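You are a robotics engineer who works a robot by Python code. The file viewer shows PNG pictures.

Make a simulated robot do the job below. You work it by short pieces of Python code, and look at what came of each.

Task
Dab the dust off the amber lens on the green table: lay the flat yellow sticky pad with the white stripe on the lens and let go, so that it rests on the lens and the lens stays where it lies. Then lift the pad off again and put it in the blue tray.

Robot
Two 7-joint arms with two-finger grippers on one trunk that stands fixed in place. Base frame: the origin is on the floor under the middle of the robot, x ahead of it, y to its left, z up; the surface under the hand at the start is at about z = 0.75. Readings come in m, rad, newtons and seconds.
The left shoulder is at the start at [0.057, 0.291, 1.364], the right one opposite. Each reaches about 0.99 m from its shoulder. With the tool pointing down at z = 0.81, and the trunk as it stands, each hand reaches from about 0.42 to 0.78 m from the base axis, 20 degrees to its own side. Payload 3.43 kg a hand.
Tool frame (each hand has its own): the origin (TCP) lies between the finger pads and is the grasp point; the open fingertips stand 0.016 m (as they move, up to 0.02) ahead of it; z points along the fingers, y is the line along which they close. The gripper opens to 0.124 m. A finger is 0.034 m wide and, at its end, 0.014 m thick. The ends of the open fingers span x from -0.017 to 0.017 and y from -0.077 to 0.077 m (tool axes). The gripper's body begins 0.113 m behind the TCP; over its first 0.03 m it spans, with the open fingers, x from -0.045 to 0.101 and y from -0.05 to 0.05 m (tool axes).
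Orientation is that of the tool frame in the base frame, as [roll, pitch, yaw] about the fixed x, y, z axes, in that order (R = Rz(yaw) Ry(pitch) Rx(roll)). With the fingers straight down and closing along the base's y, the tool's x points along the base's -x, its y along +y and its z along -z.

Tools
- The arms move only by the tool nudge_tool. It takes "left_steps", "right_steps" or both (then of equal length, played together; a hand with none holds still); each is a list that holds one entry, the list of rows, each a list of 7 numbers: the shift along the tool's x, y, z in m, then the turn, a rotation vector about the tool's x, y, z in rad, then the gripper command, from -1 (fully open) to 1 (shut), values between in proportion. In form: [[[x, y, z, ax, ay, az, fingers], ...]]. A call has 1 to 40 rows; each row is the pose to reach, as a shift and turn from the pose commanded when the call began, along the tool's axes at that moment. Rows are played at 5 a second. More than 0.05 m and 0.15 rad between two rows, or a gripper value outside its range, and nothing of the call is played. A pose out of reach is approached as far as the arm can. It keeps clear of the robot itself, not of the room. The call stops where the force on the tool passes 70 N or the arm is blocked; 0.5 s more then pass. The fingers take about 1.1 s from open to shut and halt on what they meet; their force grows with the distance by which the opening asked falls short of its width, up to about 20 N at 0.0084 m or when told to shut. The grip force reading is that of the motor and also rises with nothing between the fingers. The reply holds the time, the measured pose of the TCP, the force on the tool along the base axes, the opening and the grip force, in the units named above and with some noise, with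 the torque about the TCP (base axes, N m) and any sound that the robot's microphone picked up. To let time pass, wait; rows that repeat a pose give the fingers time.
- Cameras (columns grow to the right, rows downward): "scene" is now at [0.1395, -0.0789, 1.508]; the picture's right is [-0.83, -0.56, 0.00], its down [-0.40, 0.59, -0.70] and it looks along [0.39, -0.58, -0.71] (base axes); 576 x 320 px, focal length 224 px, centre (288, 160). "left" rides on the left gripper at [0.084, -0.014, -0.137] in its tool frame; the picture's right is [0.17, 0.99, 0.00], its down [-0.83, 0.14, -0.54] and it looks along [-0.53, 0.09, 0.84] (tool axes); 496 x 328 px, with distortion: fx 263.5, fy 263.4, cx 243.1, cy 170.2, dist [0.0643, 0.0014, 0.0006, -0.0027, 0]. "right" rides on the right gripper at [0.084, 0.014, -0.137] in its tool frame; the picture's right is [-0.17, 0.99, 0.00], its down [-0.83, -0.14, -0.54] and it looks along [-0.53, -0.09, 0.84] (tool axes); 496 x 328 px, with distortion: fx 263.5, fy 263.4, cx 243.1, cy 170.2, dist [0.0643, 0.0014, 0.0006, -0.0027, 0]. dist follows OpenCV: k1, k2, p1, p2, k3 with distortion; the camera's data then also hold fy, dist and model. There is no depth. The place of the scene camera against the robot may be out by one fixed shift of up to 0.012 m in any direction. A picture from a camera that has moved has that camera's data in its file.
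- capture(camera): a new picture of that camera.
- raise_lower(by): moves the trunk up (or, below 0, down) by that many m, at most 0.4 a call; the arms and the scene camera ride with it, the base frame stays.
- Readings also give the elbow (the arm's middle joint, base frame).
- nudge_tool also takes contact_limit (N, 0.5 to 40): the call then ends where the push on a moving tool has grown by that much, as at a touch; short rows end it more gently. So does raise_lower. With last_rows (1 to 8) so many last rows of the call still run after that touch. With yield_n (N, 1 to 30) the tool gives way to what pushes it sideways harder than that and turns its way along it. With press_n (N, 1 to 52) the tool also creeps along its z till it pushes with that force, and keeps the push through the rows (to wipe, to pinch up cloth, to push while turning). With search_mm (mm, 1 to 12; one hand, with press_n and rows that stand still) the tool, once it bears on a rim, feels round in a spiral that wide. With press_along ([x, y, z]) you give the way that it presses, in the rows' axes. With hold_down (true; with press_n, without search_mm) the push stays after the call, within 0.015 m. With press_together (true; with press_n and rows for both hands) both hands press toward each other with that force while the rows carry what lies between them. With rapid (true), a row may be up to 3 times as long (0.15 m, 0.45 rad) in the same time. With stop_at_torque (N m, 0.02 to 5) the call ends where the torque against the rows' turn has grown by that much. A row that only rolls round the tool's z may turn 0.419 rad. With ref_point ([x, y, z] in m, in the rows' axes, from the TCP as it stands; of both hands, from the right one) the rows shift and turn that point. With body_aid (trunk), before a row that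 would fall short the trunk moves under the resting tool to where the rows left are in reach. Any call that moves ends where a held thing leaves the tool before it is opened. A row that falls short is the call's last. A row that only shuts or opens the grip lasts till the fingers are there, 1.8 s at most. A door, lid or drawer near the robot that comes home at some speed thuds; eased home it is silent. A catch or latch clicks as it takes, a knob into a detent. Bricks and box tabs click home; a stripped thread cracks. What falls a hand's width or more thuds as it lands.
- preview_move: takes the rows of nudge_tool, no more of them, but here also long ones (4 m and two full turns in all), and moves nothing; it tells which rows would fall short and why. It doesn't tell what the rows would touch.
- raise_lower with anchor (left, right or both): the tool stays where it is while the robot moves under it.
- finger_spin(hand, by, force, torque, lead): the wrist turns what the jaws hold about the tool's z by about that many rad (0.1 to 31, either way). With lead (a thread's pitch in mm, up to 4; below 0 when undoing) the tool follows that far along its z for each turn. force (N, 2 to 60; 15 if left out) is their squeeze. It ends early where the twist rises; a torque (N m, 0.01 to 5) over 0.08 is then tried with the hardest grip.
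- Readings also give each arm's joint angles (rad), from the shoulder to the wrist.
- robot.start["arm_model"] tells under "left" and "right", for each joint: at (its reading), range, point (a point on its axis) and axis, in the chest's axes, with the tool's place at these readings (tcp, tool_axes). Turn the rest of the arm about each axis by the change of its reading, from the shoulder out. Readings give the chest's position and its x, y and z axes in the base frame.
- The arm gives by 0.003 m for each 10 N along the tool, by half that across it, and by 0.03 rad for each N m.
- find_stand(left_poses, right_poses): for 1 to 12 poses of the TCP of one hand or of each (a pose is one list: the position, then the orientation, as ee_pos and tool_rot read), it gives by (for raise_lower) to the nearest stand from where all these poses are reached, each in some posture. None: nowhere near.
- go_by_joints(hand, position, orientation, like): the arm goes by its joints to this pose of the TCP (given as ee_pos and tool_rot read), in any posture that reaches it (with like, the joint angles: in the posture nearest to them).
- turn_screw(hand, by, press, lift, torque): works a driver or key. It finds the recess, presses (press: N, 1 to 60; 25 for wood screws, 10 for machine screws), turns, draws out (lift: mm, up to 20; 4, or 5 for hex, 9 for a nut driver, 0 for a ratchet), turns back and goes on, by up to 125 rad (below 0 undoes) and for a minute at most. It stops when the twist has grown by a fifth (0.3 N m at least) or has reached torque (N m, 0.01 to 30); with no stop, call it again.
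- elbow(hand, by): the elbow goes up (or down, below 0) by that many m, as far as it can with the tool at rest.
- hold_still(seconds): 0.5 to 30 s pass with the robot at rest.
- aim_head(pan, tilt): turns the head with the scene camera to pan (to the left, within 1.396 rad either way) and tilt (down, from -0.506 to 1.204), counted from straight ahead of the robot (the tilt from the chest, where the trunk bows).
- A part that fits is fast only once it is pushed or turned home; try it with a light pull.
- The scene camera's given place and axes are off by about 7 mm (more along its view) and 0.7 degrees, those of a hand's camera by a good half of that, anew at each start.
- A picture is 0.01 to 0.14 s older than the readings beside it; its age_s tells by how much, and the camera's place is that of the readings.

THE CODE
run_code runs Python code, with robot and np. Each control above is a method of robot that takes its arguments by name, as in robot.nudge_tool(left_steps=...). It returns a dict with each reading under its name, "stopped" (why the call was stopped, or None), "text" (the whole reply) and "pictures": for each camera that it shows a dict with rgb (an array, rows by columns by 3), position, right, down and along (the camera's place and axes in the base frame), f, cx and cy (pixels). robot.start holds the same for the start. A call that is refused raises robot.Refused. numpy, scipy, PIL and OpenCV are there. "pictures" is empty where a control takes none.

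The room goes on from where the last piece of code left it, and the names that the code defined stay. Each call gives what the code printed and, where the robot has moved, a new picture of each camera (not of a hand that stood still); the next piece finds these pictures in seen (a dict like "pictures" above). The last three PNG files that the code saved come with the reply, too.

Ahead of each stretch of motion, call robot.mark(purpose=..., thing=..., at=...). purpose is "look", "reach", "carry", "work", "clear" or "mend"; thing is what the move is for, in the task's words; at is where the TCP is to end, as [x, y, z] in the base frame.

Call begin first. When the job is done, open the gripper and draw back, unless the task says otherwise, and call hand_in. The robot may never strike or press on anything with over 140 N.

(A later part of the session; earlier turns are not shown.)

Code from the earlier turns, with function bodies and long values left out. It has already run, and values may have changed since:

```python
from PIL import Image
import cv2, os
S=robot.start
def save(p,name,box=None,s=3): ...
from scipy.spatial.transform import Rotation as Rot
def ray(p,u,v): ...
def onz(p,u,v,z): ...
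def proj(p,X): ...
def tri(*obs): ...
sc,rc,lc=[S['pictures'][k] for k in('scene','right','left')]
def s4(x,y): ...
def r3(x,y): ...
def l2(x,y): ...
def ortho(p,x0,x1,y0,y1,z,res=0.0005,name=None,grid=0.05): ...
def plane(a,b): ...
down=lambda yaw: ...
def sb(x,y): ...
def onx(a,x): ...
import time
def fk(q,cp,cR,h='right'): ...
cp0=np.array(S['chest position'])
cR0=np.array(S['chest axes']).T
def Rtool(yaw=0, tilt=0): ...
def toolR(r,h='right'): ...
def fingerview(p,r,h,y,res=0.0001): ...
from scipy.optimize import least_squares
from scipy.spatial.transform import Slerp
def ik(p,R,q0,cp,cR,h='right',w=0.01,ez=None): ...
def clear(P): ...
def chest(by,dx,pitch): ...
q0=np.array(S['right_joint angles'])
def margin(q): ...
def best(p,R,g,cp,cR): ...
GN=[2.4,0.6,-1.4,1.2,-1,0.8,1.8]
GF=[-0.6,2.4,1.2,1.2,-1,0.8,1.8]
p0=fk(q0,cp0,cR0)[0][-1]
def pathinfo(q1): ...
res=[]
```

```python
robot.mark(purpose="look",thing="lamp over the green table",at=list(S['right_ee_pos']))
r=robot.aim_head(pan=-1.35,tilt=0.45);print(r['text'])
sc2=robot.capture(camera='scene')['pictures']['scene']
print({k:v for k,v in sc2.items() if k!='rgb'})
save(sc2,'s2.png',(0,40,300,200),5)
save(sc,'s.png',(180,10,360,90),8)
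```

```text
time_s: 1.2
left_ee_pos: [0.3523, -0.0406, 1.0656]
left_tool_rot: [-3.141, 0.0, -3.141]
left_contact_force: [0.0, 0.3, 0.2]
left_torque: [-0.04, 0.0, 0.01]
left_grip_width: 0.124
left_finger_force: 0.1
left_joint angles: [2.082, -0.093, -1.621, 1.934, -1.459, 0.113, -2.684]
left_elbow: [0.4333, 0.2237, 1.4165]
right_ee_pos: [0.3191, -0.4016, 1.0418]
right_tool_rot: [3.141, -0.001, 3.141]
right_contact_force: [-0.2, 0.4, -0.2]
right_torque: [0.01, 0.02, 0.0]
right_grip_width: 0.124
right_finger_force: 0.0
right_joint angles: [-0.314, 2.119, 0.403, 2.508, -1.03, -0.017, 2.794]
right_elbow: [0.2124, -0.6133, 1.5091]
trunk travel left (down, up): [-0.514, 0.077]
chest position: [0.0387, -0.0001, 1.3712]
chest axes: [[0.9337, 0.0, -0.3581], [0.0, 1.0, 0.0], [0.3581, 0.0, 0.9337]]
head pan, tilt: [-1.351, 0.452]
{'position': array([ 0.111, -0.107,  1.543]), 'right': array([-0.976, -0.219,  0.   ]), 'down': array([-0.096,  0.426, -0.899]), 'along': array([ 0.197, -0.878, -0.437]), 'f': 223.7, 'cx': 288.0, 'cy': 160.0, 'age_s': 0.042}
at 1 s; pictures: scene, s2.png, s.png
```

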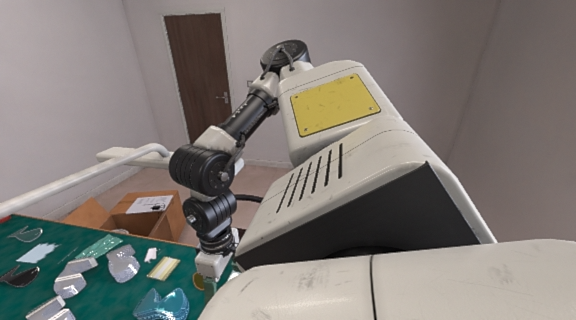

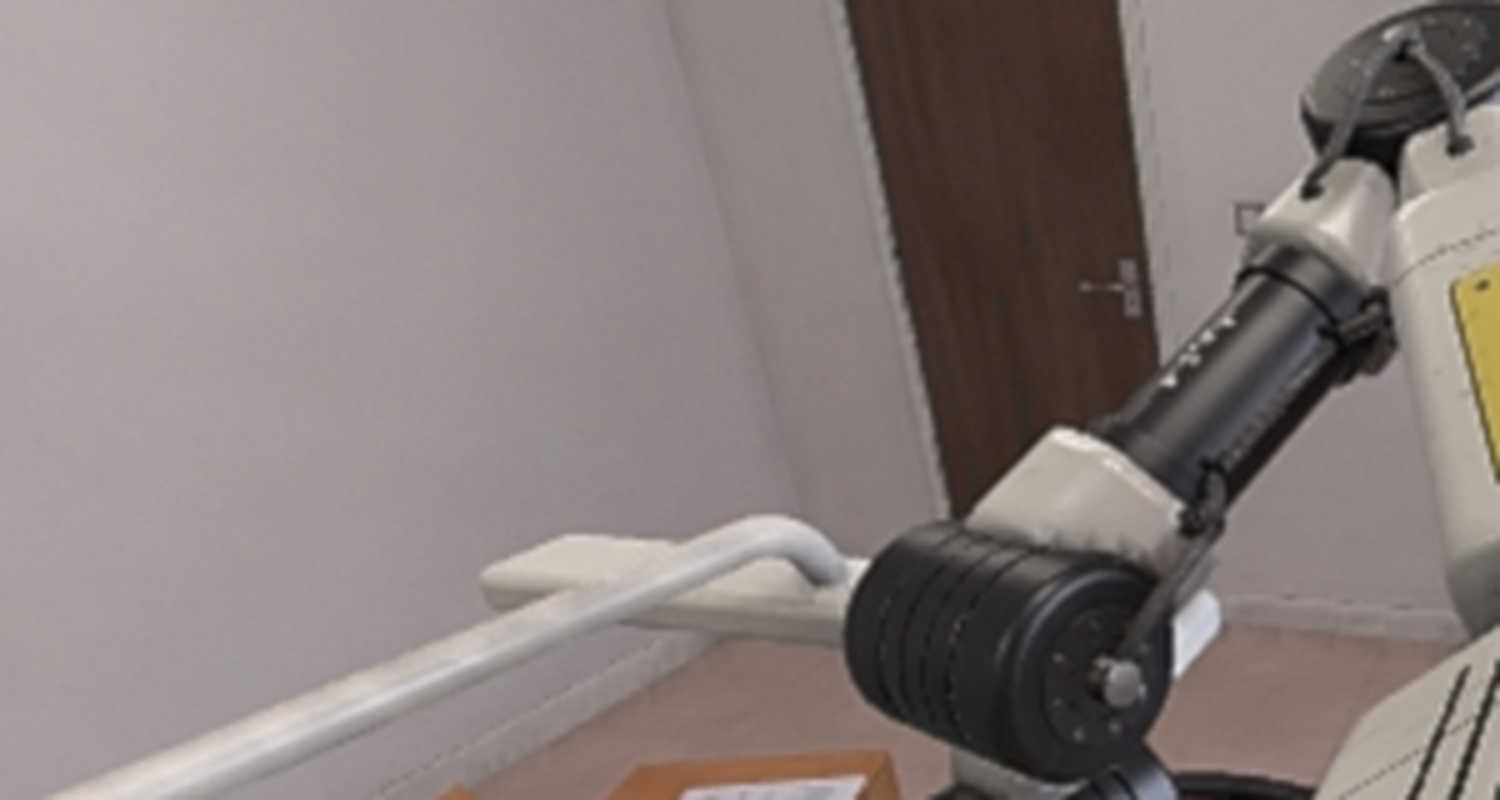

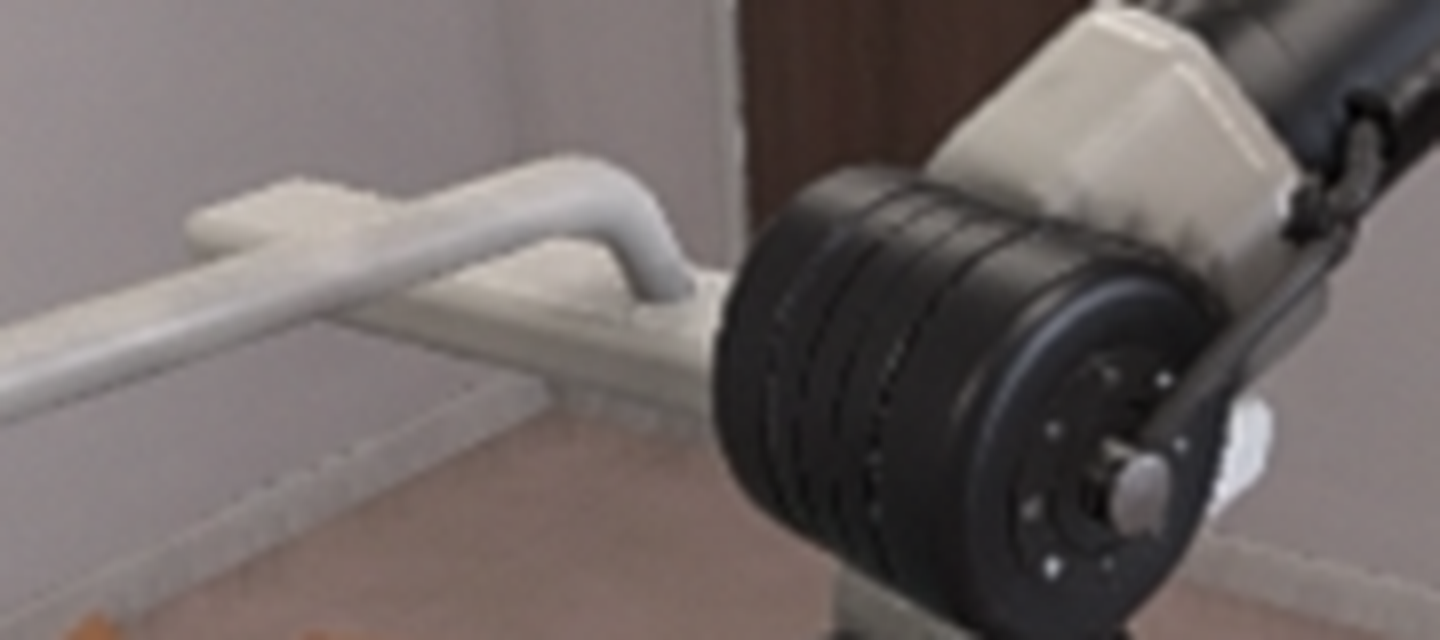

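```python
def a8(x,y): return (sc,180+(x+.5)/8-.5,10+(y+.5)/8-.5)
def b5(x,y,c=None): return (c or sc2,(x+.5)/5-.5,40+(y+.5)/5-.5)
print('floor corner',onz(*a8(548,400),0),onz(*b5(810,600),0))
# refine relative rotation of view 2 with table features
A=ortho(sc,0.65,1.3,-0.75,-0.3,0.75,0.002,grid=0);B=ortho(sc2,0.65,1.3,-0.75,-0.3,0.75,0.002,grid=0)
Image.fromarray(np.hstack([A,B])).resize((A.shape[1]*6,A.shape[0]*3)).save('o1.png')
for nm,a,b in (('neck',(665,292),(830,577)),('far-left',(186,228),(479,580)),('far-right',(300,178),(567,535)),('near-right',(1272,428),(1222,615)),('near-right top',(1255,395),(1207,591)),('arc',(575,155),(765,515)),('wrist bolt',(1142,492),(1124,683))):
    print(nm,tri(a8(*a),b5(*b)))
for z in (1.28,1.30,1.32):
    print(z,[onz(*b5(*q),z) for q in ((830,577),(480,572),(567,535),(842,612),(1215,598),(1176,650))])
```

```text
floor corner [ 2.86  -2.916  0.   ] [ 2.764 -2.784  0.   ]
neck (array([ 0.532, -0.548,  1.304]), [0.0006, 0.0006])
far-left (array([ 0.72 , -0.515,  1.299]), [0.0016, 0.0016])
far-right (array([ 0.71 , -0.561,  1.306]), [0.0007, 0.0007])
near-right (array([ 0.319, -0.548,  1.308]), [0.0034, 0.0034])
near-right top (array([ 0.34 , -0.579,  1.303]), [0.0019, 0.0019])
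arc (array([ 0.556, -0.542,  1.34 ]), [0.0025, 0.0025])
wrist bolt (array([ 0.299, -0.423,  1.342]), [0.0011, 0.0011])
1.28 [array([ 0.574, -0.592,  1.28 ]), array([ 0.773, -0.555,  1.28 ]), array([ 0.775, -0.611,  1.28 ]), array([ 0.536, -0.555,  1.28 ]), array([ 0.351, -0.614,  1.28 ]), array([ 0.346, -0.555,  1.28 ])]
1.3 [array([ 0.538, -0.556,  1.3  ]), array([ 0.723, -0.521,  1.3  ]), array([ 0.724, -0.573,  1.3  ]), array([ 0.504, -0.521,  1.3  ]), array([ 0.332, -0.576,  1.3  ]), array([ 0.328, -0.521,  1.3  ])]
1.32 [array([ 0.503, -0.519,  1.32 ]), array([ 0.673, -0.487,  1.32 ]), array([ 0.674, -0.534,  1.32 ]), array([ 0.472, -0.487,  1.32 ]), array([ 0.314, -0.537,  1.32 ]), array([ 0.31 , -0.487,  1.32 ])]
at 1 s; pictures: o1.png
```

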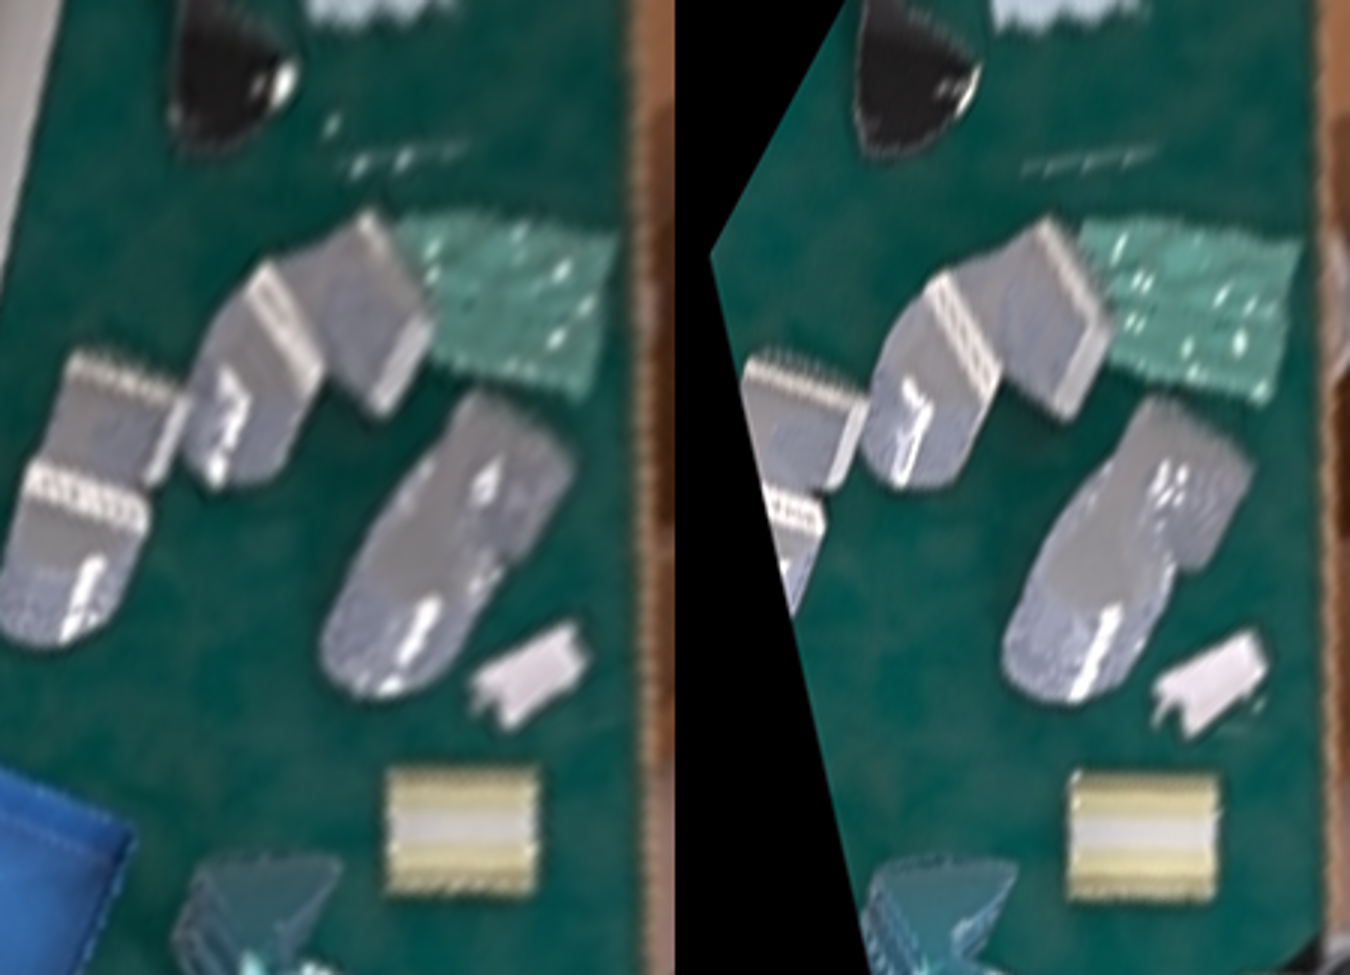

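```python
def avg(cam,n=6):
    L=[robot.capture(camera=cam)['pictures'][cam] for i in range(n)]
    p=dict(L[-1]);p['rgb']=np.mean([np.asarray(l['rgb'],float) for l in L],0).round().astype(np.uint8)
    for k in('position','right','down','along'): p[k]=np.mean([l[k] for l in L],0)
    return p
P0,R0,A0=fk(q0,cp0,cR0)
for t in (0.04,0.05,0.06): print(t,proj(sc,P0[4]-A0[4]*t),proj(sc2,P0[4]-A0[4]*t),proj(sc,P0[5]+A0[5]*t),proj(sc2,P0[5]+A0[5]*t))
print(a8(1142,492)[1:],b5(1124,683)[1:],s4(1045,287)[1:])
# both views re-rendered into one virtual direction
def virt(p,az,el,W=1400,H=620,f=1000):
    al=np.array([np.cos(az)*np.cos(el),np.sin(az)*np.cos(el),-np.sin(el)]);ri=np.array([np.sin(az),-np.cos(az),0]);dn=np.cross(al,ri)
    v,u=np.mgrid[0:H,0:W];D=al+((u-W/2)/f)[...,None]*ri+((v-H/2)/f)[...,None]*dn
    uv=proj(p,p['position']+D.reshape(-1,3)).astype(np.float32).reshape(H,W,2)
    return dict(position=p['position'],right=ri,down=dn,along=al,f=f,cx=W/2,cy=H/2,rgb=cv2.remap(np.asarray(p['rgb']).astype(np.uint8),uv[...,0],uv[...,1],cv2.INTER_CUBIC),uv=uv)
V1=virt(sc,-0.95,0.45,1100,800,1200);V2=virt(sc2,-0.95,0.45,1100,800,1200)
Image.fromarray(V1['rgb']).save('v1.png');Image.fromarray(V2['rgb']).save('v2.png')
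```

```text
0.04 [[322.989  65.328]] [[220.525 173.37 ]] [[286.544 109.095]] [[192.916 218.651]]
0.05 [[327.602  67.489]] [[224.94  174.956]] [[281.956 110.947]] [[187.757 222.053]]
0.06 [[332.38   69.727]] [[229.48  176.587]] [[277.271 112.839]] [[182.384 225.595]]
(322.3125, 71.0625) (224.4, 176.2) (280.875, 111.375)
at 1 s; pictures: v1.png, v2.png
```

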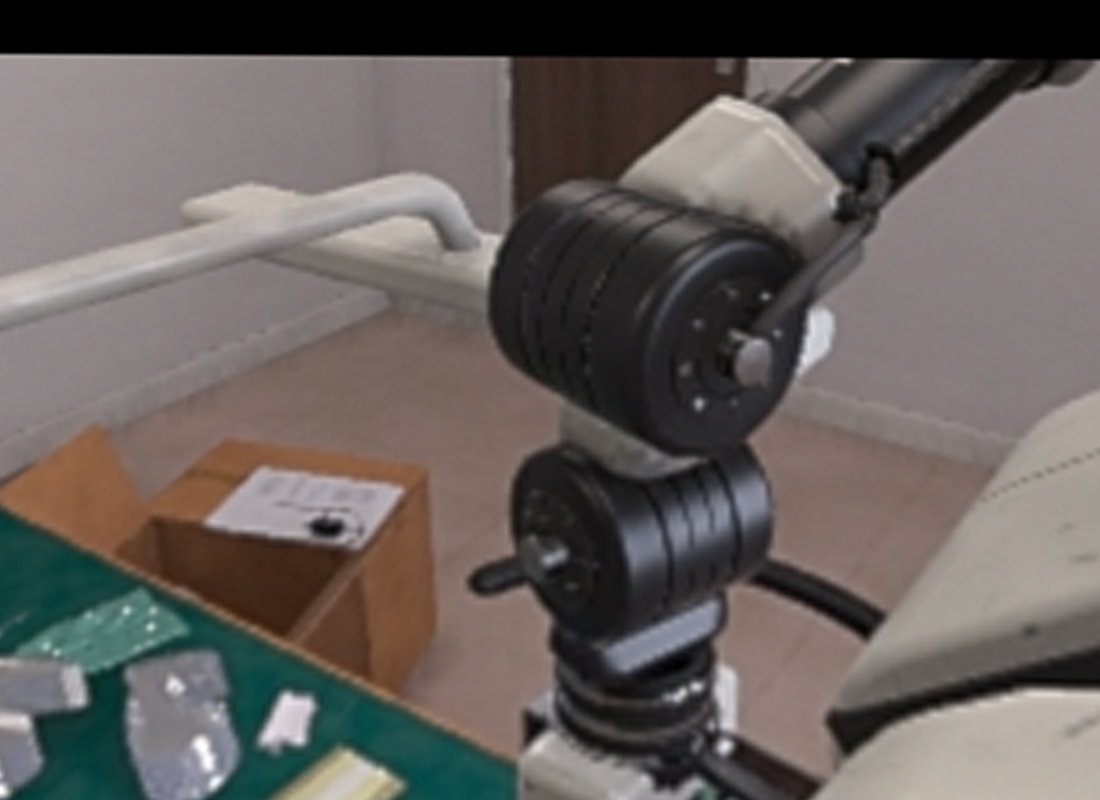

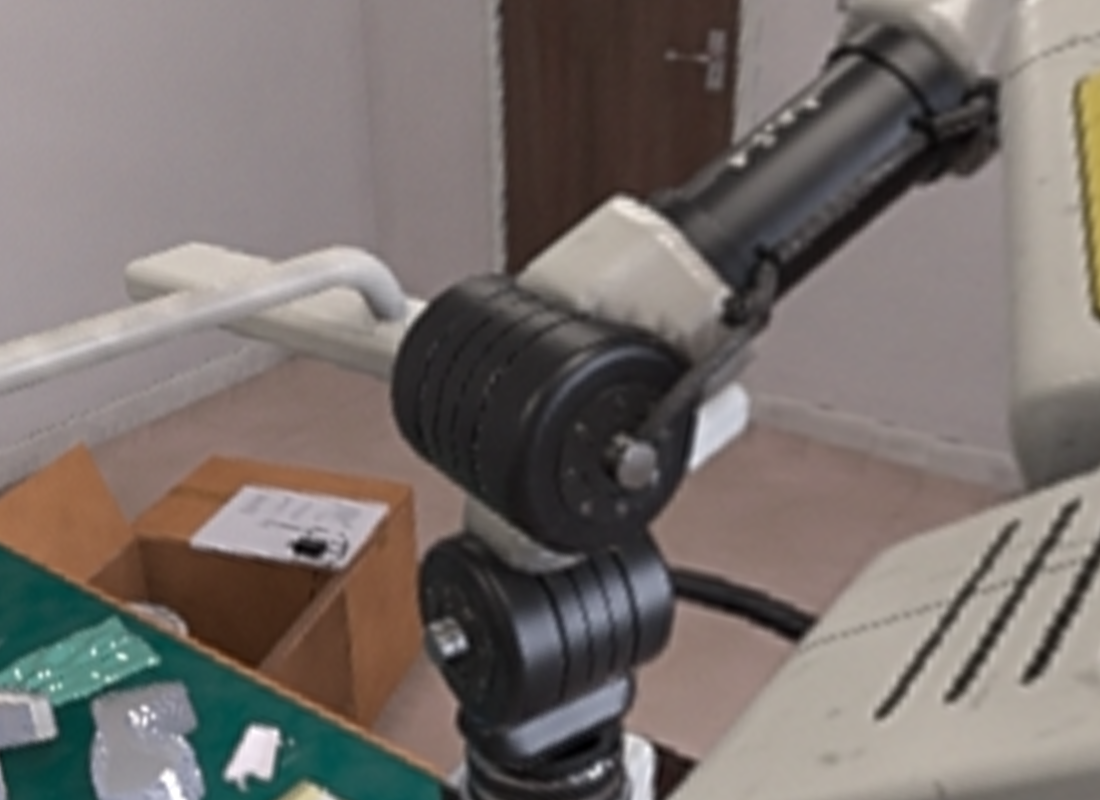

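```python
def adj(p,e,sh=np.zeros(3)):
    Rm=np.stack([p['right'],p['down'],p['along']],1);Rn=Rm@Rot.from_rotvec(e[3:6]).as_matrix()
    d=dict(p);d.update(position=p['position']+Rm@e[:3]+sh,right=Rn[:,0],down=Rn[:,1],along=Rn[:,2]);return d
def vv(V,x,y): return V['uv'][y,x].astype(float)
pairs={'b5':((752,361),(636,466)),'b6':((533,552),(437,637)),'paper':((288,720),(254,756)),'dot':((324,526),(308,547)),'sheet1':((261,467),(245,486)),'sheet2':((404,485),(389,504)),'sheet3':((204,525),(189,545)),'flap':((101,426),(84,443)),'handle':((726,72),(717,88)),'padc':((343,746),(305,781)),
'neck':((460,243),(388,314)),'farL':((181,212),(124,273)),'farR':((249,183),(194,242)),'nearR':((837,328),(750,408)),'nearTop':((825,307),(735,386)),'arc':((410,173),(345,248))}
names=list(pairs);O=[(vv(V1,*pairs[n][0]),vv(V2,*pairs[n][1])) for n in names]
X0=np.array([tri((sc,*a),(sc2,*b))[0] for a,b in O])
X0[names.index('handle')]=[1.5,-3,1.0]
tbl=[(s4(796,926),r3(1199,375),l2(332,233)),(s4(732,880),r3(1213,487),l2(330,303)),(s4(900,465),r3(566,783)),(s4(864,411),r3(545,863))]
Y0=np.array([tri(*t)[0] for t in tbl])
def f(v):
    e=v[:6];sh=v[6:9];t5,t6=v[9:11];X=v[11:11+X0.size].reshape(-1,3);Y=v[11+X0.size:].reshape(-1,3)
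    c1,c2=adj(sc,e,sh),adj(sc2,e,sh)
    r=[(proj(c1,X)-[a for a,b in O]).ravel()/0.4,(proj(c2,X)-[b for a,b in O]).ravel()/0.4,e[:3]/[0.004,0.004,0.008],e[3:]/0.008,sh/0.006]
    r+=[(X[0]-(P0[4]-A0[4]*t5))/0.002,(X[1]-(P0[5]+A0[5]*t6))/0.002,[(t5-0.05)/0.015,(t6-0.045)/0.015,(X[2,2]-0.75)/0.006,(X[9,2]-0.755)/0.006]]
    for t,y in zip(tbl,Y):
        r.append((proj(c1,y)[0]-t[0][1:])/0.5)
        for o in t[1:]: r.append((proj(o[0],y)[0]-o[1:])/2)
    return np.concatenate(r)
s=least_squares(f,np.concatenate([np.zeros(9),[0.05,0.045],X0.ravel(),Y0.ravel()]))
print(s.cost,s.x[:11]);cov=np.linalg.inv(s.jac.T@s.jac);sd=np.sqrt(np.diag(cov))
for i,n in enumerate(names): print(n,s.x[11+3*i:14+3*i],sd[11+3*i:14+3*i])
print(s.x[11+X0.size:].reshape(-1,3))
eS,shS=s.x[:6].copy(),s.x[6:9].copy()
c1=adj(sc,eS,shS)
for q in [(200,330),(260,295),(450,232),(700,155),(760,133),(815,187)]:
    a=sb(*q);print(q,onx((c1,a[1],a[2]),0.516))
```

```text
12.153143436324163 [ 0.003  0.002 -0.012  0.002 -0.005  0.007 -0.004 -0.005 -0.001  0.053  0.046]
b5 [ 0.272 -0.383  1.367] [0.003 0.002 0.002]
b6 [ 0.337 -0.358  1.288] [0.002 0.002 0.002]
paper [ 0.853 -0.655  0.751] [0.007 0.006 0.006]
dot [ 1.504 -1.309  0.407] [0.151 0.132 0.122]
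sheet1 [ 1.674 -1.325  0.466] [0.172 0.136 0.117]
sheet2 [ 1.545 -1.56   0.359] [0.17  0.174 0.138]
sheet3 [ 1.718 -1.218  0.38 ] [0.18  0.126 0.129]
flap [ 1.899 -1.163  0.555] [0.193 0.116 0.106]
handle [ 1.789 -3.286  0.856] [0.273 0.52  0.109]
padc [ 0.783 -0.656  0.756] [0.006 0.006 0.006]
neck [ 0.471 -0.484  1.341] [0.011 0.012 0.006]
farL [ 0.654 -0.47   1.328] [0.019 0.013 0.007]
farR [ 0.654 -0.519  1.333] [0.019 0.015 0.007]
nearR [ 0.299 -0.518  1.326] [0.006 0.012 0.006]
nearTop [ 0.303 -0.512  1.337] [0.006 0.012 0.005]
arc [ 0.505 -0.492  1.366] [0.012 0.012 0.005]
[[ 0.456 -0.158  0.763]
 [ 0.514 -0.152  0.786]
 [ 0.747 -0.608  0.75 ]
 [ 0.862 -0.664  0.741]]
(200, 330) [ 0.516 -0.189  1.365]
(260, 295) [ 0.516 -0.213  1.369]
(450, 232) [ 0.516 -0.295  1.366]
(700, 155) [ 0.516 -0.448  1.357]
(760, 133) [ 0.516 -0.497  1.356]
(815, 187) [ 0.516 -0.542  1.315]
at 1 s; pictures: none, as the robot has not moved
```

```python
import warnings;warnings.filterwarnings('ignore')
def pose_dir(p,d):
    z=np.array(d,float);z/=np.linalg.norm(z);h=np.array([0,0,-1.]) if abs(z[2])<0.9 else np.array([1.,0,0])
    x=h-z*(h@z);x/=np.linalg.norm(x);return list(map(float,p))+list(Rot.from_matrix(np.stack([x,np.cross(z,x),z],1)).as_euler('xyz'))
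def maxreach(o,d,extra=[]):
    d=np.array(d,float);d/=np.linalg.norm(d);lo,hi=0.85,1.2;b=None
    for i in range(9):
        m=(lo+hi)/2;x=robot.find_stand(right_poses=[pose_dir(o+d*m,d)]+extra)['by']
        if x is None: hi=m
        else: lo=m;b=x
    return b,o+d*lo
t=time.time()
for z in (1.5,1.44,1.364,1.26,1.16,1.06,0.96,0.86):
    print('side',maxreach(np.array([0.07,-0.291,z]),[0,-1,0.001]),'fwd',maxreach(np.array([0.057,-0.291,z+0.1]),[1,0,0.002]),'back',maxreach(np.array([0.1,-0.291,z]),[-0.5,-1,0.002]))
print(time.time()-t)
```

```text
side (0.0, array([ 0.07 , -1.228,  1.501])) fwd (0.0, array([ 0.966, -0.291,  1.602])) back (0.0, array([-0.327, -1.145,  1.502]))
side (0.0, array([ 0.07 , -1.237,  1.441])) fwd (0.0, array([ 0.984, -0.291,  1.542])) back (0.0, array([-0.331, -1.153,  1.442]))
side (0.0, array([ 0.07 , -1.241,  1.365])) fwd (-0.1, array([ 1.003, -0.291,  1.466])) back (0.0, array([-0.333, -1.157,  1.366]))
side (-0.1, array([ 0.07 , -1.241,  1.261])) fwd (-0.1, array([ 1.027, -0.291,  1.362])) back (0.0, array([-0.33 , -1.15 ,  1.262]))
side (-0.2, array([ 0.07 , -1.241,  1.161])) fwd (-0.3, array([ 1.044, -0.291,  1.262])) back (-0.1, array([-0.325, -1.141,  1.162]))
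side (-0.3, array([ 0.07 , -1.239,  1.061])) fwd (-0.4, array([ 1.072, -0.291,  1.162])) back (-0.2, array([-0.322, -1.134,  1.062]))
side (-0.4, array([ 0.07 , -1.236,  0.961])) fwd (-0.5, array([ 1.1  , -0.291,  1.062])) back (-0.3, array([-0.317, -1.125,  0.962]))
side (-0.5, array([ 0.07 , -1.233,  0.861])) fwd (-0.5, array([ 1.122, -0.291,  0.962])) back (-0.4, array([-0.311, -1.112,  0.862]))
29.353718519210815
at 1 s; pictures: scene
```

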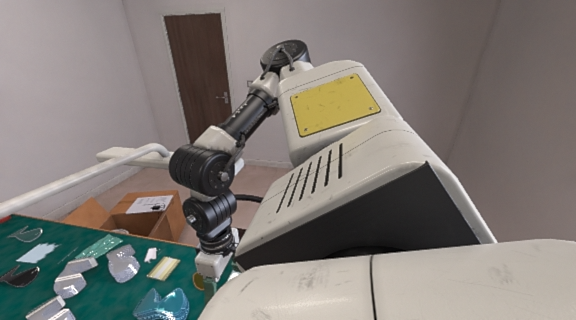

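```python
def spheres(q,cp,cR,h='right'):
    P,R,A=fk(q,cp,cR,h);a5=A[4]*np.sign(A[4]@(P[4]-P[3]));out=[]
    def cap(a,b,r,n,k):
        for t in np.linspace(0,1,n): out.append([*(a+(b-a)*t),r,k])
    e=P[3]+a5*0.032;u=(P[4]-e)/np.linalg.norm(P[4]-e);T=lambda v:P[7]+R@np.array(v)
    cap(P[1],P[3],0.075,8,0);cap(P[3],P[3],0.07,1,1);cap(e,P[4],0.027,16,2)
    cap(P[4]-a5*.025,P[4]+a5*.025,0.04,3,3);cap(P[4]-u*.05-a5*.025,P[4]-u*.05+a5*.025,0.03,3,3)
    cap(P[5]-A[5]*.022,P[5]+A[5]*.022,0.038,3,4);cap(P[5],P[6],0.038,3,4)
    cap(T([0,-.025,-.145]),T([0,.025,-.145]),0.055,3,5)
    for s in (-1,1): cap(T([0,s*.06,-.11]),T([0,s*.068,0.0]),0.02,6,6)
    cap(T([0.09,0.014,-.145]),T([0.09,0.014,-.145]),0.03,1,7)
    return np.array(out),P,R
BOX=[(np.array([0.292,-0.52,1.312]),np.array([0.66,-0.458,1.338])),(np.array([0.305,-0.545,1.298]),np.array([0.69,-0.485,1.322])),(np.array([0.32,-0.57,1.283]),np.array([0.72,-0.51,1.308])),
 (np.array([0.502,-0.166,0.75]),np.array([0.53,-0.14,1.37])),(np.array([0.49,-0.33,1.345]),np.array([0.53,-0.14,1.38])),(np.array([0.465,-0.53,1.34]),np.array([0.53,-0.33,1.38]))]
def clr(q,cp,cR,h='right'):
    s,P,R=spheres(q,cp,cR,h)
    d=np.min([np.linalg.norm(s[:,:3]-np.clip(s[:,:3],*b),axis=1) for b in BOX],0)-s[:,3]
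    return d.min(),int(s[d.argmin(),4])
c2=adj(sc2,eS,shS);im=cv2.resize(np.asarray(sc2['rgb']).astype(np.uint8),None,fx=2.5,fy=2.5,interpolation=cv2.INTER_CUBIC)
for s_ in spheres(q0,cp0,cR0)[0]:
    uv=proj(c2,s_[:3])[0]*2.5;cv2.circle(im,tuple(int(x) for x in uv),int(2.5*224*s_[3]/((s_[:3]-c2['position'])@c2['along'])),(255,0,0),1)
Image.fromarray(im).save('m.png');print(clr(q0,cp0,cR0))
def chestm(by,k):
    pt=0.366-k*by;cR=Rot.from_euler('y',pt).as_matrix();return np.array([0.0573-0.235*by,0,1.364+by])-cR@[0.02,0,0],cR
def track(q,seq):
    out=[]
    for p,R,cp,cR in seq:
        for i in range(2): q,e=ik(p,R,q,cp,cR,w=0.01)
        out.append((q,e,clr(q,cp,cR),fk(q,cp,cR)[0][3]))
    return out
for W,tl in (([0.33,-0.36,1.40],0.55),([0.31,-0.38,1.47],0.5),([0.29,-0.38,1.51],0.5),([0.33,-0.33,1.45],0.5)):
    R1=Rtool(0,tl).as_matrix();T1=np.array(W)+R1[:,2]*0.325
    o=track(q0,[(p0+(T1-p0)*s,Rtool(0,tl*s).as_matrix(),cp0,cR0) for s in np.linspace(0.125,1,8)])
    print('W',W,'T',T1,o[-1][0],o[-1][3],np.array([x[2][0] for x in o]),max(x[1] for x in o).round(3))
    for k in (0.3,1.2):
        o2=track(o[-1][0],[(T1,R1,*chestm(b,k)) for b in np.linspace(-0.04,-0.36,9)])
        print('   k',k,o2[-1][0],o2[-1][3],np.array([x[2][0] for x in o2]),[x[2][1] for x in o2],max(x[1] for x in o2).round(3))
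```

```text
(np.float64(0.005849869181667633), 4)
W [0.33, -0.36, 1.4] T [ 0.5   -0.36   1.123] [-0.329  2.237  0.578  2.414 -0.895 -0.366  2.847] [ 0.239 -0.583  1.54 ] [0.006 0.009 0.013 0.018 0.024 0.029 0.034 0.039] 0.0
   k 0.3 [ 0.569  2.348  0.83   2.108 -1.349  0.684  2.677] [ 0.136 -0.549  1.291] [0.039 0.039 0.039 0.039 0.039 0.037 0.033 0.032 0.036] [4, 4, 4, 4, 4, 2, 2, 2, 2] 0.0
   k 1.2 [ 0.823  2.311  0.94   2.101 -1.437  0.663  2.665] [ 0.154 -0.558  1.283] [0.039 0.039 0.039 0.039 0.039 0.032 0.026 0.024 0.027] [4, 4, 4, 4, 4, 2, 2, 2, 2] 0.0
W [0.31, -0.38, 1.47] T [ 0.466 -0.38   1.185] [-0.005  2.199  0.48   2.47  -0.962 -0.108  2.844] [ 0.17  -0.594  1.576] [ 0.001  0.003  0.005  0.01   0.007  0.    -0.003 -0.002] 0.001
   k 0.3 [ 0.728  2.498  0.648  1.911 -1.391  0.901  2.433] [ 0.086 -0.506  1.32 ] [-0.002 -0.002 -0.002 -0.002 -0.002 -0.002 -0.002 -0.002 -0.002] [5, 5, 5, 5, 5, 5, 5, 5, 5] 0.0
   k 1.2 [ 1.011  2.464  0.723  1.902 -1.466  0.875  2.417] [ 0.099 -0.516  1.315] [-0.002 -0.002 -0.002 -0.002 -0.002 -0.002 -0.002 -0.002 -0.002] [5, 5, 5, 5, 5, 5, 5, 5, 5] 0.0
W [0.29, -0.38, 1.51] T [ 0.446 -0.38   1.225] [ 0.299  2.566  0.06   2.503 -0.513  0.013  2.853] [ 0.111 -0.499  1.685] [-0.     0.001  0.005 -0.    -0.009 -0.009 -0.005 -0.002] 0.007
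   k 0.3 [ 0.77   2.566  0.624  1.804 -1.466  0.983  2.306] [ 0.07  -0.485  1.33 ] [-0.002 -0.002 -0.002 -0.002 -0.002 -0.002 -0.002 -0.002 -0.003] [6, 6, 6, 6, 6, 6, 6, 6, 6] 0.005
   k 1.2 [ 1.094  2.566  0.624  1.804 -1.466  0.983  2.306] [ 0.07  -0.485  1.33 ] [-0.002 -0.002 -0.002 -0.002 -0.002 -0.002 -0.002 -0.002 -0.003] [6, 6, 6, 6, 6, 6, 6, 6, 6] 0.005
W [0.33, -0.33, 1.45] T [ 0.486 -0.33   1.165] [-0.223  2.347  0.64   2.445 -0.941 -0.186  3.002] [ 0.236 -0.552  1.585] [0.008 0.015 0.024 0.033 0.039 0.04  0.03  0.013] 0.0
   k 0.3 [ 0.601  2.499  0.815  1.976 -1.343  0.843  2.638] [ 0.123 -0.503  1.326] [0.012 0.012 0.013 0.013 0.013 0.013 0.013 0.013 0.013] [5, 5, 5, 5, 5, 5, 5, 5, 5] 0.003
   k 1.2 [ 0.866  2.464  0.912  1.966 -1.435  0.815  2.62 ] [ 0.14  -0.513  1.32 ] [0.012 0.012 0.013 0.013 0.013 0.013 0.013 0.013 0.013] [5, 5, 5, 5, 5, 5, 5, 5, 5] 0.003
at 1 s; pictures: m.png
```

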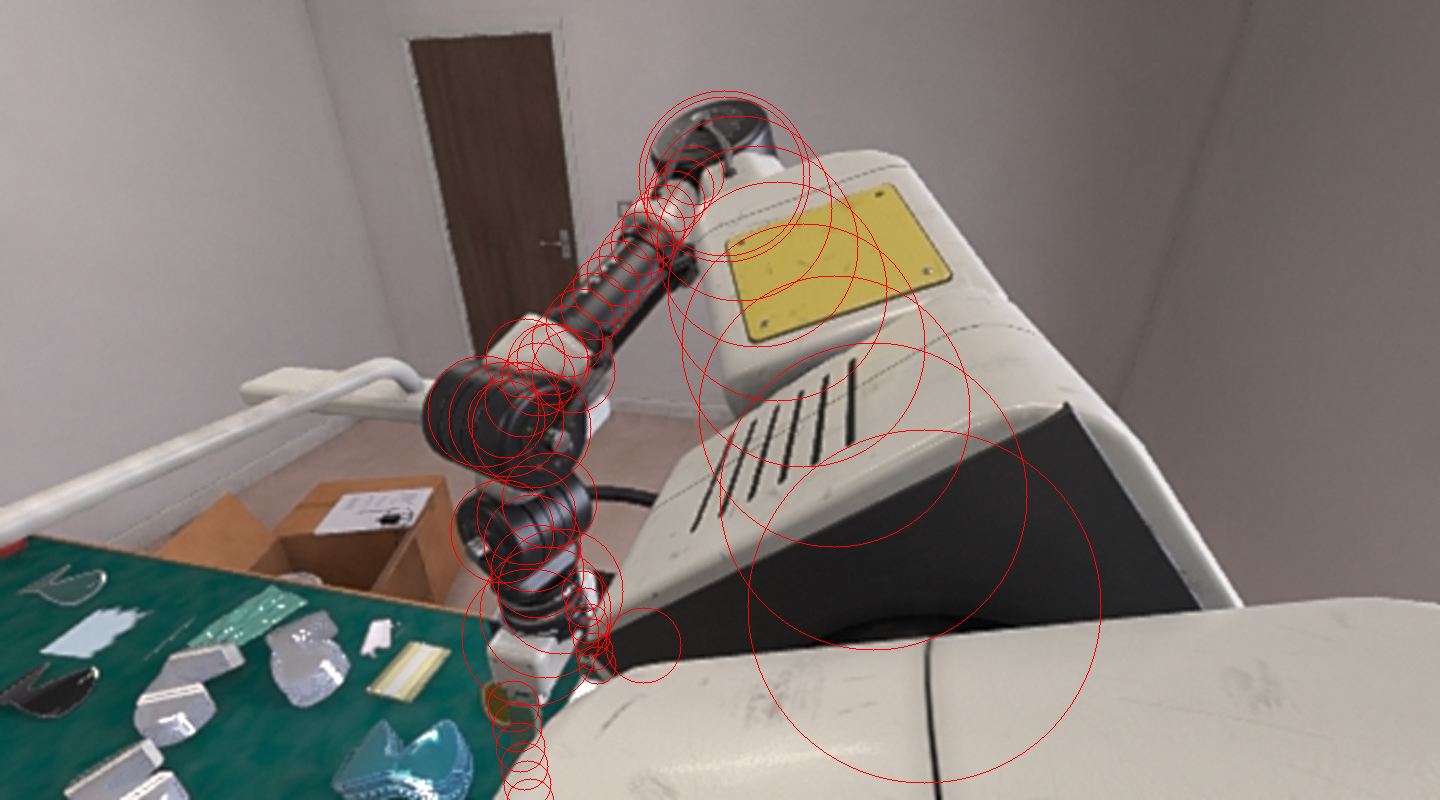

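```python
from scipy.interpolate import CubicSpline
cmd=[np.array(r['right_ee_pos']),Rot.from_euler('xyz',r['right_tool_rot'])]
def mkrows(poses,g):
    g=np.broadcast_to(g,(len(poses),));Ri=cmd[1].inv()
    return [[[*map(float,Ri.apply(np.array(p)-cmd[0])),*map(float,(Ri*R).as_rotvec()),float(gi)] for (p,R),gi in zip(poses,g)]]
def path(way,n,ease=True):
    ps=np.array([cmd[0]]+[w[0] for w in way]);Rs=Rot.concatenate([cmd[1]]+[w[1] for w in way])
    seg=np.linalg.norm(np.diff(ps,axis=0),axis=1)+0.15*(Rs[:-1].inv()*Rs[1:]).magnitude()+1e-6
    t=np.r_[0,np.cumsum(seg)]/seg.sum();t[-1]=1;s=np.arange(1,n+1)/n
    if ease: s=0.25*s+0.75*(3*s*s-2*s**3)
    s=np.clip(s,0,1);cs=CubicSpline(t,ps,bc_type='natural');sl=Slerp(t,Rs)
    return [(cs(x),sl(x)) for x in s]
def state(r):
    return np.array(r['right_joint angles']),np.array(r['chest position']),np.array(r['chest axes']).T
def show(r):
    print('t',r['time_s'],'stopped',r['stopped']);
    for k in ('right_ee_pos','right_tool_rot','right_contact_force','right_torque','right_grip_width','right_finger_force','right_joint angles','right_elbow','chest position'): print(' ',k,r[k])
    print('  pitch',np.arcsin(r['chest axes'][2][0]).round(3),'clear',clr(*state(r)))
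    ex=[l for l in r['text'].split('\n') if not l.startswith(('time_s','left_','right_','trunk','chest','head'))]
    if ex: print(ex)
def go(poses,g,**k):
    global r
    r=robot.nudge_tool(right_steps=mkrows(poses,g),**k)
    if r['stopped'] or np.linalg.norm(np.array(r['right_ee_pos'])-poses[-1][0])>0.006: cmd[:]=[np.array(r['right_ee_pos']),Rot.from_euler('xyz',r['right_tool_rot'])]
    else: cmd[:]=[np.array(poses[-1][0]),poses[-1][1]]
    show(r);return r
R1=Rtool(0,0.55);T1=np.array([0.337,-0.345,1.395])+R1.as_matrix()[:,2]*0.325
ps=[]
W0=fk(q0,cp0,cR0)[0][4]
for s in (0.06,0.18,0.35,0.54,0.72,0.87,0.96,1.0):
    Rr=Rtool(0,0.55*s);sw=min(1,s*1.5);W=W0+(np.array([0.337,-0.345,1.395])-W0)*[sw**0.7,sw,s]
    ps.append((W+Rr.as_matrix()[:,2]*0.325,Rr))
o=track(q0,[(p,R.as_matrix(),cp0,cR0) for p,R in ps]);print(np.array([x[2][0] for x in o]),o[-1])
pv=robot.preview_move(right_steps=mkrows(ps,-1));print(pv['text'])
if 'short' not in pv['text'].replace('no row would fall short',''):
    robot.mark(purpose="reach",thing="yellow sticky pad",at=[0.745,-0.607,0.77])
    go(ps,-1)
```

```text
[0.009 0.017 0.029 0.043 0.044 0.042 0.042 0.042] (array([-0.376,  2.297,  0.605,  2.399, -0.882, -0.382,  2.894]), np.float64(5.159677286535218e-08), (np.float64(0.04178618080043316), 3), array([ 0.258, -0.567,  1.545]))
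every row is in reach
t 3.4 stopped None
  right_ee_pos [0.5071, -0.3432, 1.1181]
  right_tool_rot [3.14, 0.55, -3.141]
  right_contact_force [0.2, 0.5, 0.4]
  right_torque [-0.01, 0.0, 0.0]
  right_grip_width 0.124
  right_finger_force 0.2
  right_joint angles [-0.375, 2.297, 0.611, 2.398, -0.881, -0.377, 2.894]
  right_elbow [0.2575, -0.5674, 1.5417]
  chest position [0.0383, 0.0009, 1.371]
  pitch 0.367 clear (np.float64(0.04183547611626267), 4)
["right joints allow a turn about the tool's z of: [0.0, -5.76]"]
at 3 s; pictures: scene, right
```

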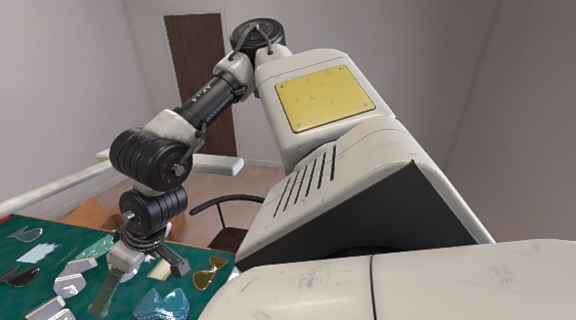

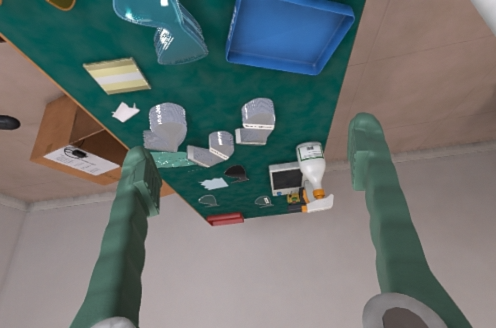

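```python
rc2=avg('right');sc3=avg('scene');rB=r
r=robot.raise_lower(by=-0.18,anchor='right');show(r);print(r['left_ee_pos'],r['left_tool_rot'],r['left_elbow'],r['left_joint angles'],r['left_contact_force'],r['head pan, tilt'])
```

```text
t 6.6 stopped None
  right_ee_pos [0.5063, -0.3436, 1.1182]
  right_tool_rot [-3.141, 0.55, -3.141]
  right_contact_force [-0.2, 0.3, -0.1]
  right_torque [-0.01, 0.0, 0.02]
  right_grip_width 0.124
  right_finger_force 0.1
  right_joint angles [0.321, 2.243, 0.799, 2.417, -1.147, 0.187, 2.951]
  right_elbow [0.1888, -0.5795, 1.4236]
  chest position [0.0804, 0.0009, 1.1937]
  pitch 0.594 clear (np.float64(0.04136550558044074), 4)
[0.3522, -0.0417, 0.8873] [3.142, -0.003, 3.141] [0.4697, 0.2106, 1.2365] [2.313, -0.127, -1.6, 2.032, -1.461, 0.112, -2.548] [-0.3, -0.1, -0.1] [-1.351, 0.452]
at 7 s; pictures: scene, left
```

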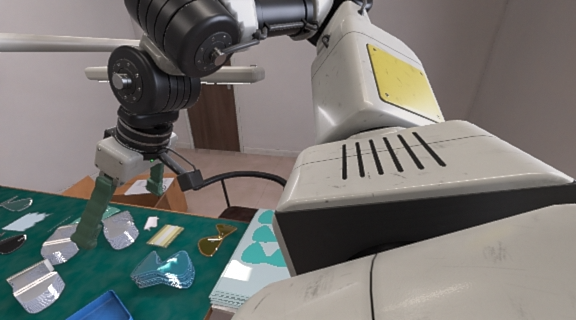

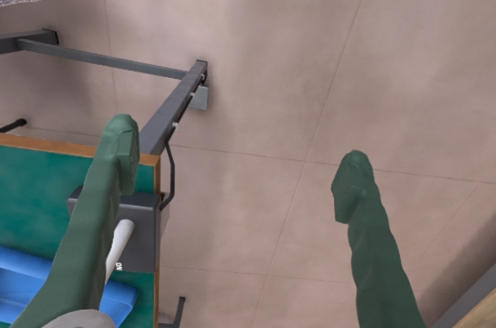

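```python
sc4=avg('scene');print({k:v for k,v in sc4.items() if k!='rgb'})
save(sc4,'s4.png',(70,30,290,100),6);save(sc3,'s3.png',(70,130,290,200),6)
```

```text
{'position': array([ 0.172, -0.107,  1.353]), 'right': array([-0.976, -0.219,  0.   ]), 'down': array([-0.096,  0.426, -0.899]), 'along': array([ 0.197, -0.878, -0.437]), 'f': 223.7, 'cx': 288.0, 'cy': 160.0, 'age_s': 0.042}
at 7 s; pictures: s4.png, s3.png
```

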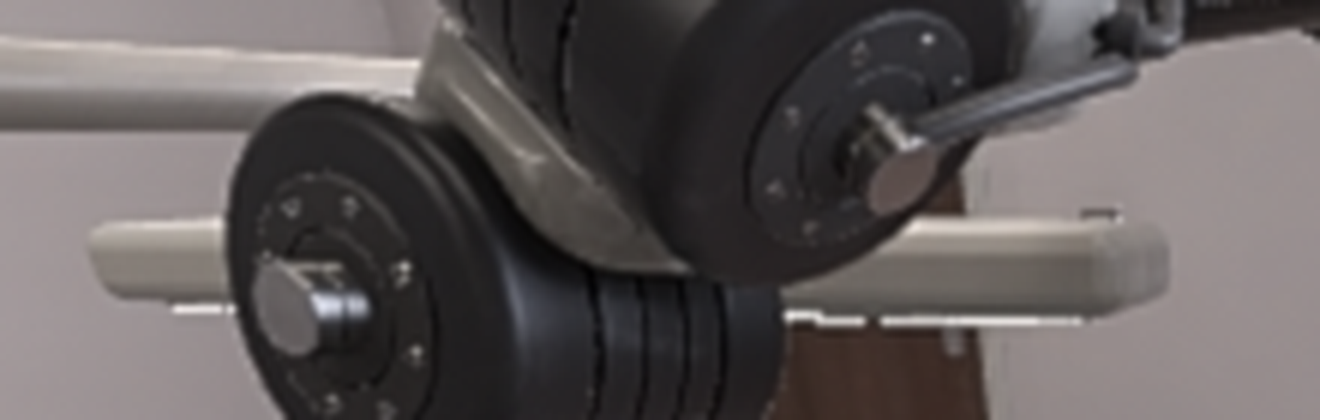

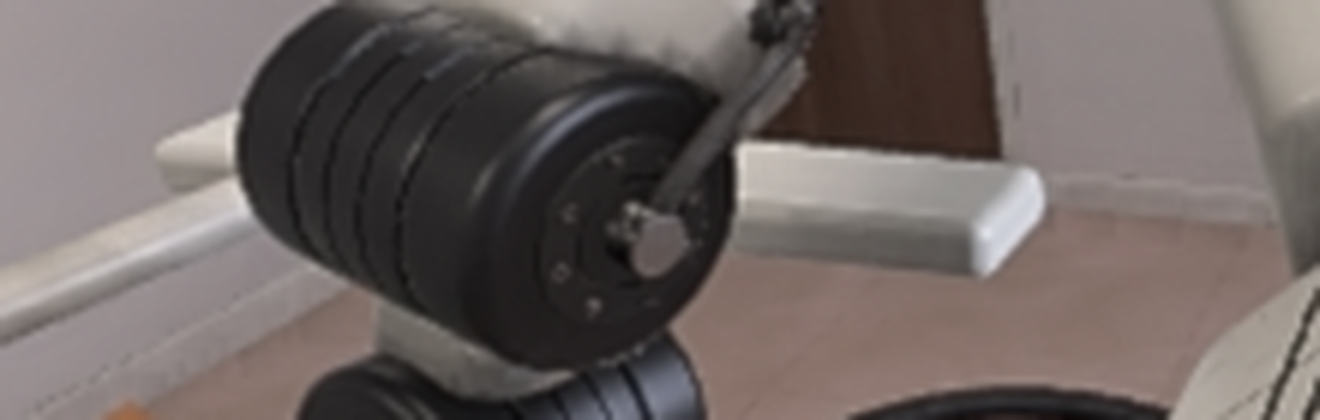

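```python
c3,c4=adj(sc3,eS,shS),adj(sc4,eS,shS)
u3=lambda x,y:(c3,70+(x+.5)/6-.5,130+(y+.5)/6-.5);u4=lambda x,y:(c4,70+(x+.5)/6-.5,30+(y+.5)/6-.5)
for nm,a,b in (('nearL top',(980,218),(1098,225)),('nearL bot',(982,276),(1098,316)),('nearR mid',(1046,195),(1170,260)),('farL top',(156,148),(88,232)),('farL bot',(172,190),(110,297))):
    print(nm,tri(u3(*a),u4(*b)))
P,R,A=fk(*state(r));print(proj(c4,[P[4]-A[4]*.053,P[5]+A[5]*.046]),u4(900,178)[1:],u4(287,308)[1:])
a=[ortho(p,0.42,0.88,-0.76,-0.38,0.752,0.0008) for p in (c3,c4,rc2)]
Image.fromarray(np.hstack(a)).save('o1.png')
save(rc2,'r.png',(70,45,170,110),12)
```

```text
nearL top (array([ 0.307, -0.479,  1.334]), [0.0013, 0.0013])
nearL bot (array([ 0.31, -0.48,  1.31]), [0.0011, 0.0011])
nearR mid (array([ 0.302, -0.523,  1.321]), [0.0008, 0.0008])
farL top (array([ 0.655, -0.473,  1.331]), [0.0004, 0.0004])
farL bot (array([ 0.66 , -0.476,  1.311]), [0.0005, 0.0005])
[[218.033  57.706]
 [116.016  80.621]] (219.58333333333334, 59.25) (117.41666666666666, 80.91666666666666)
at 7 s; pictures: o1.png, r.png
```

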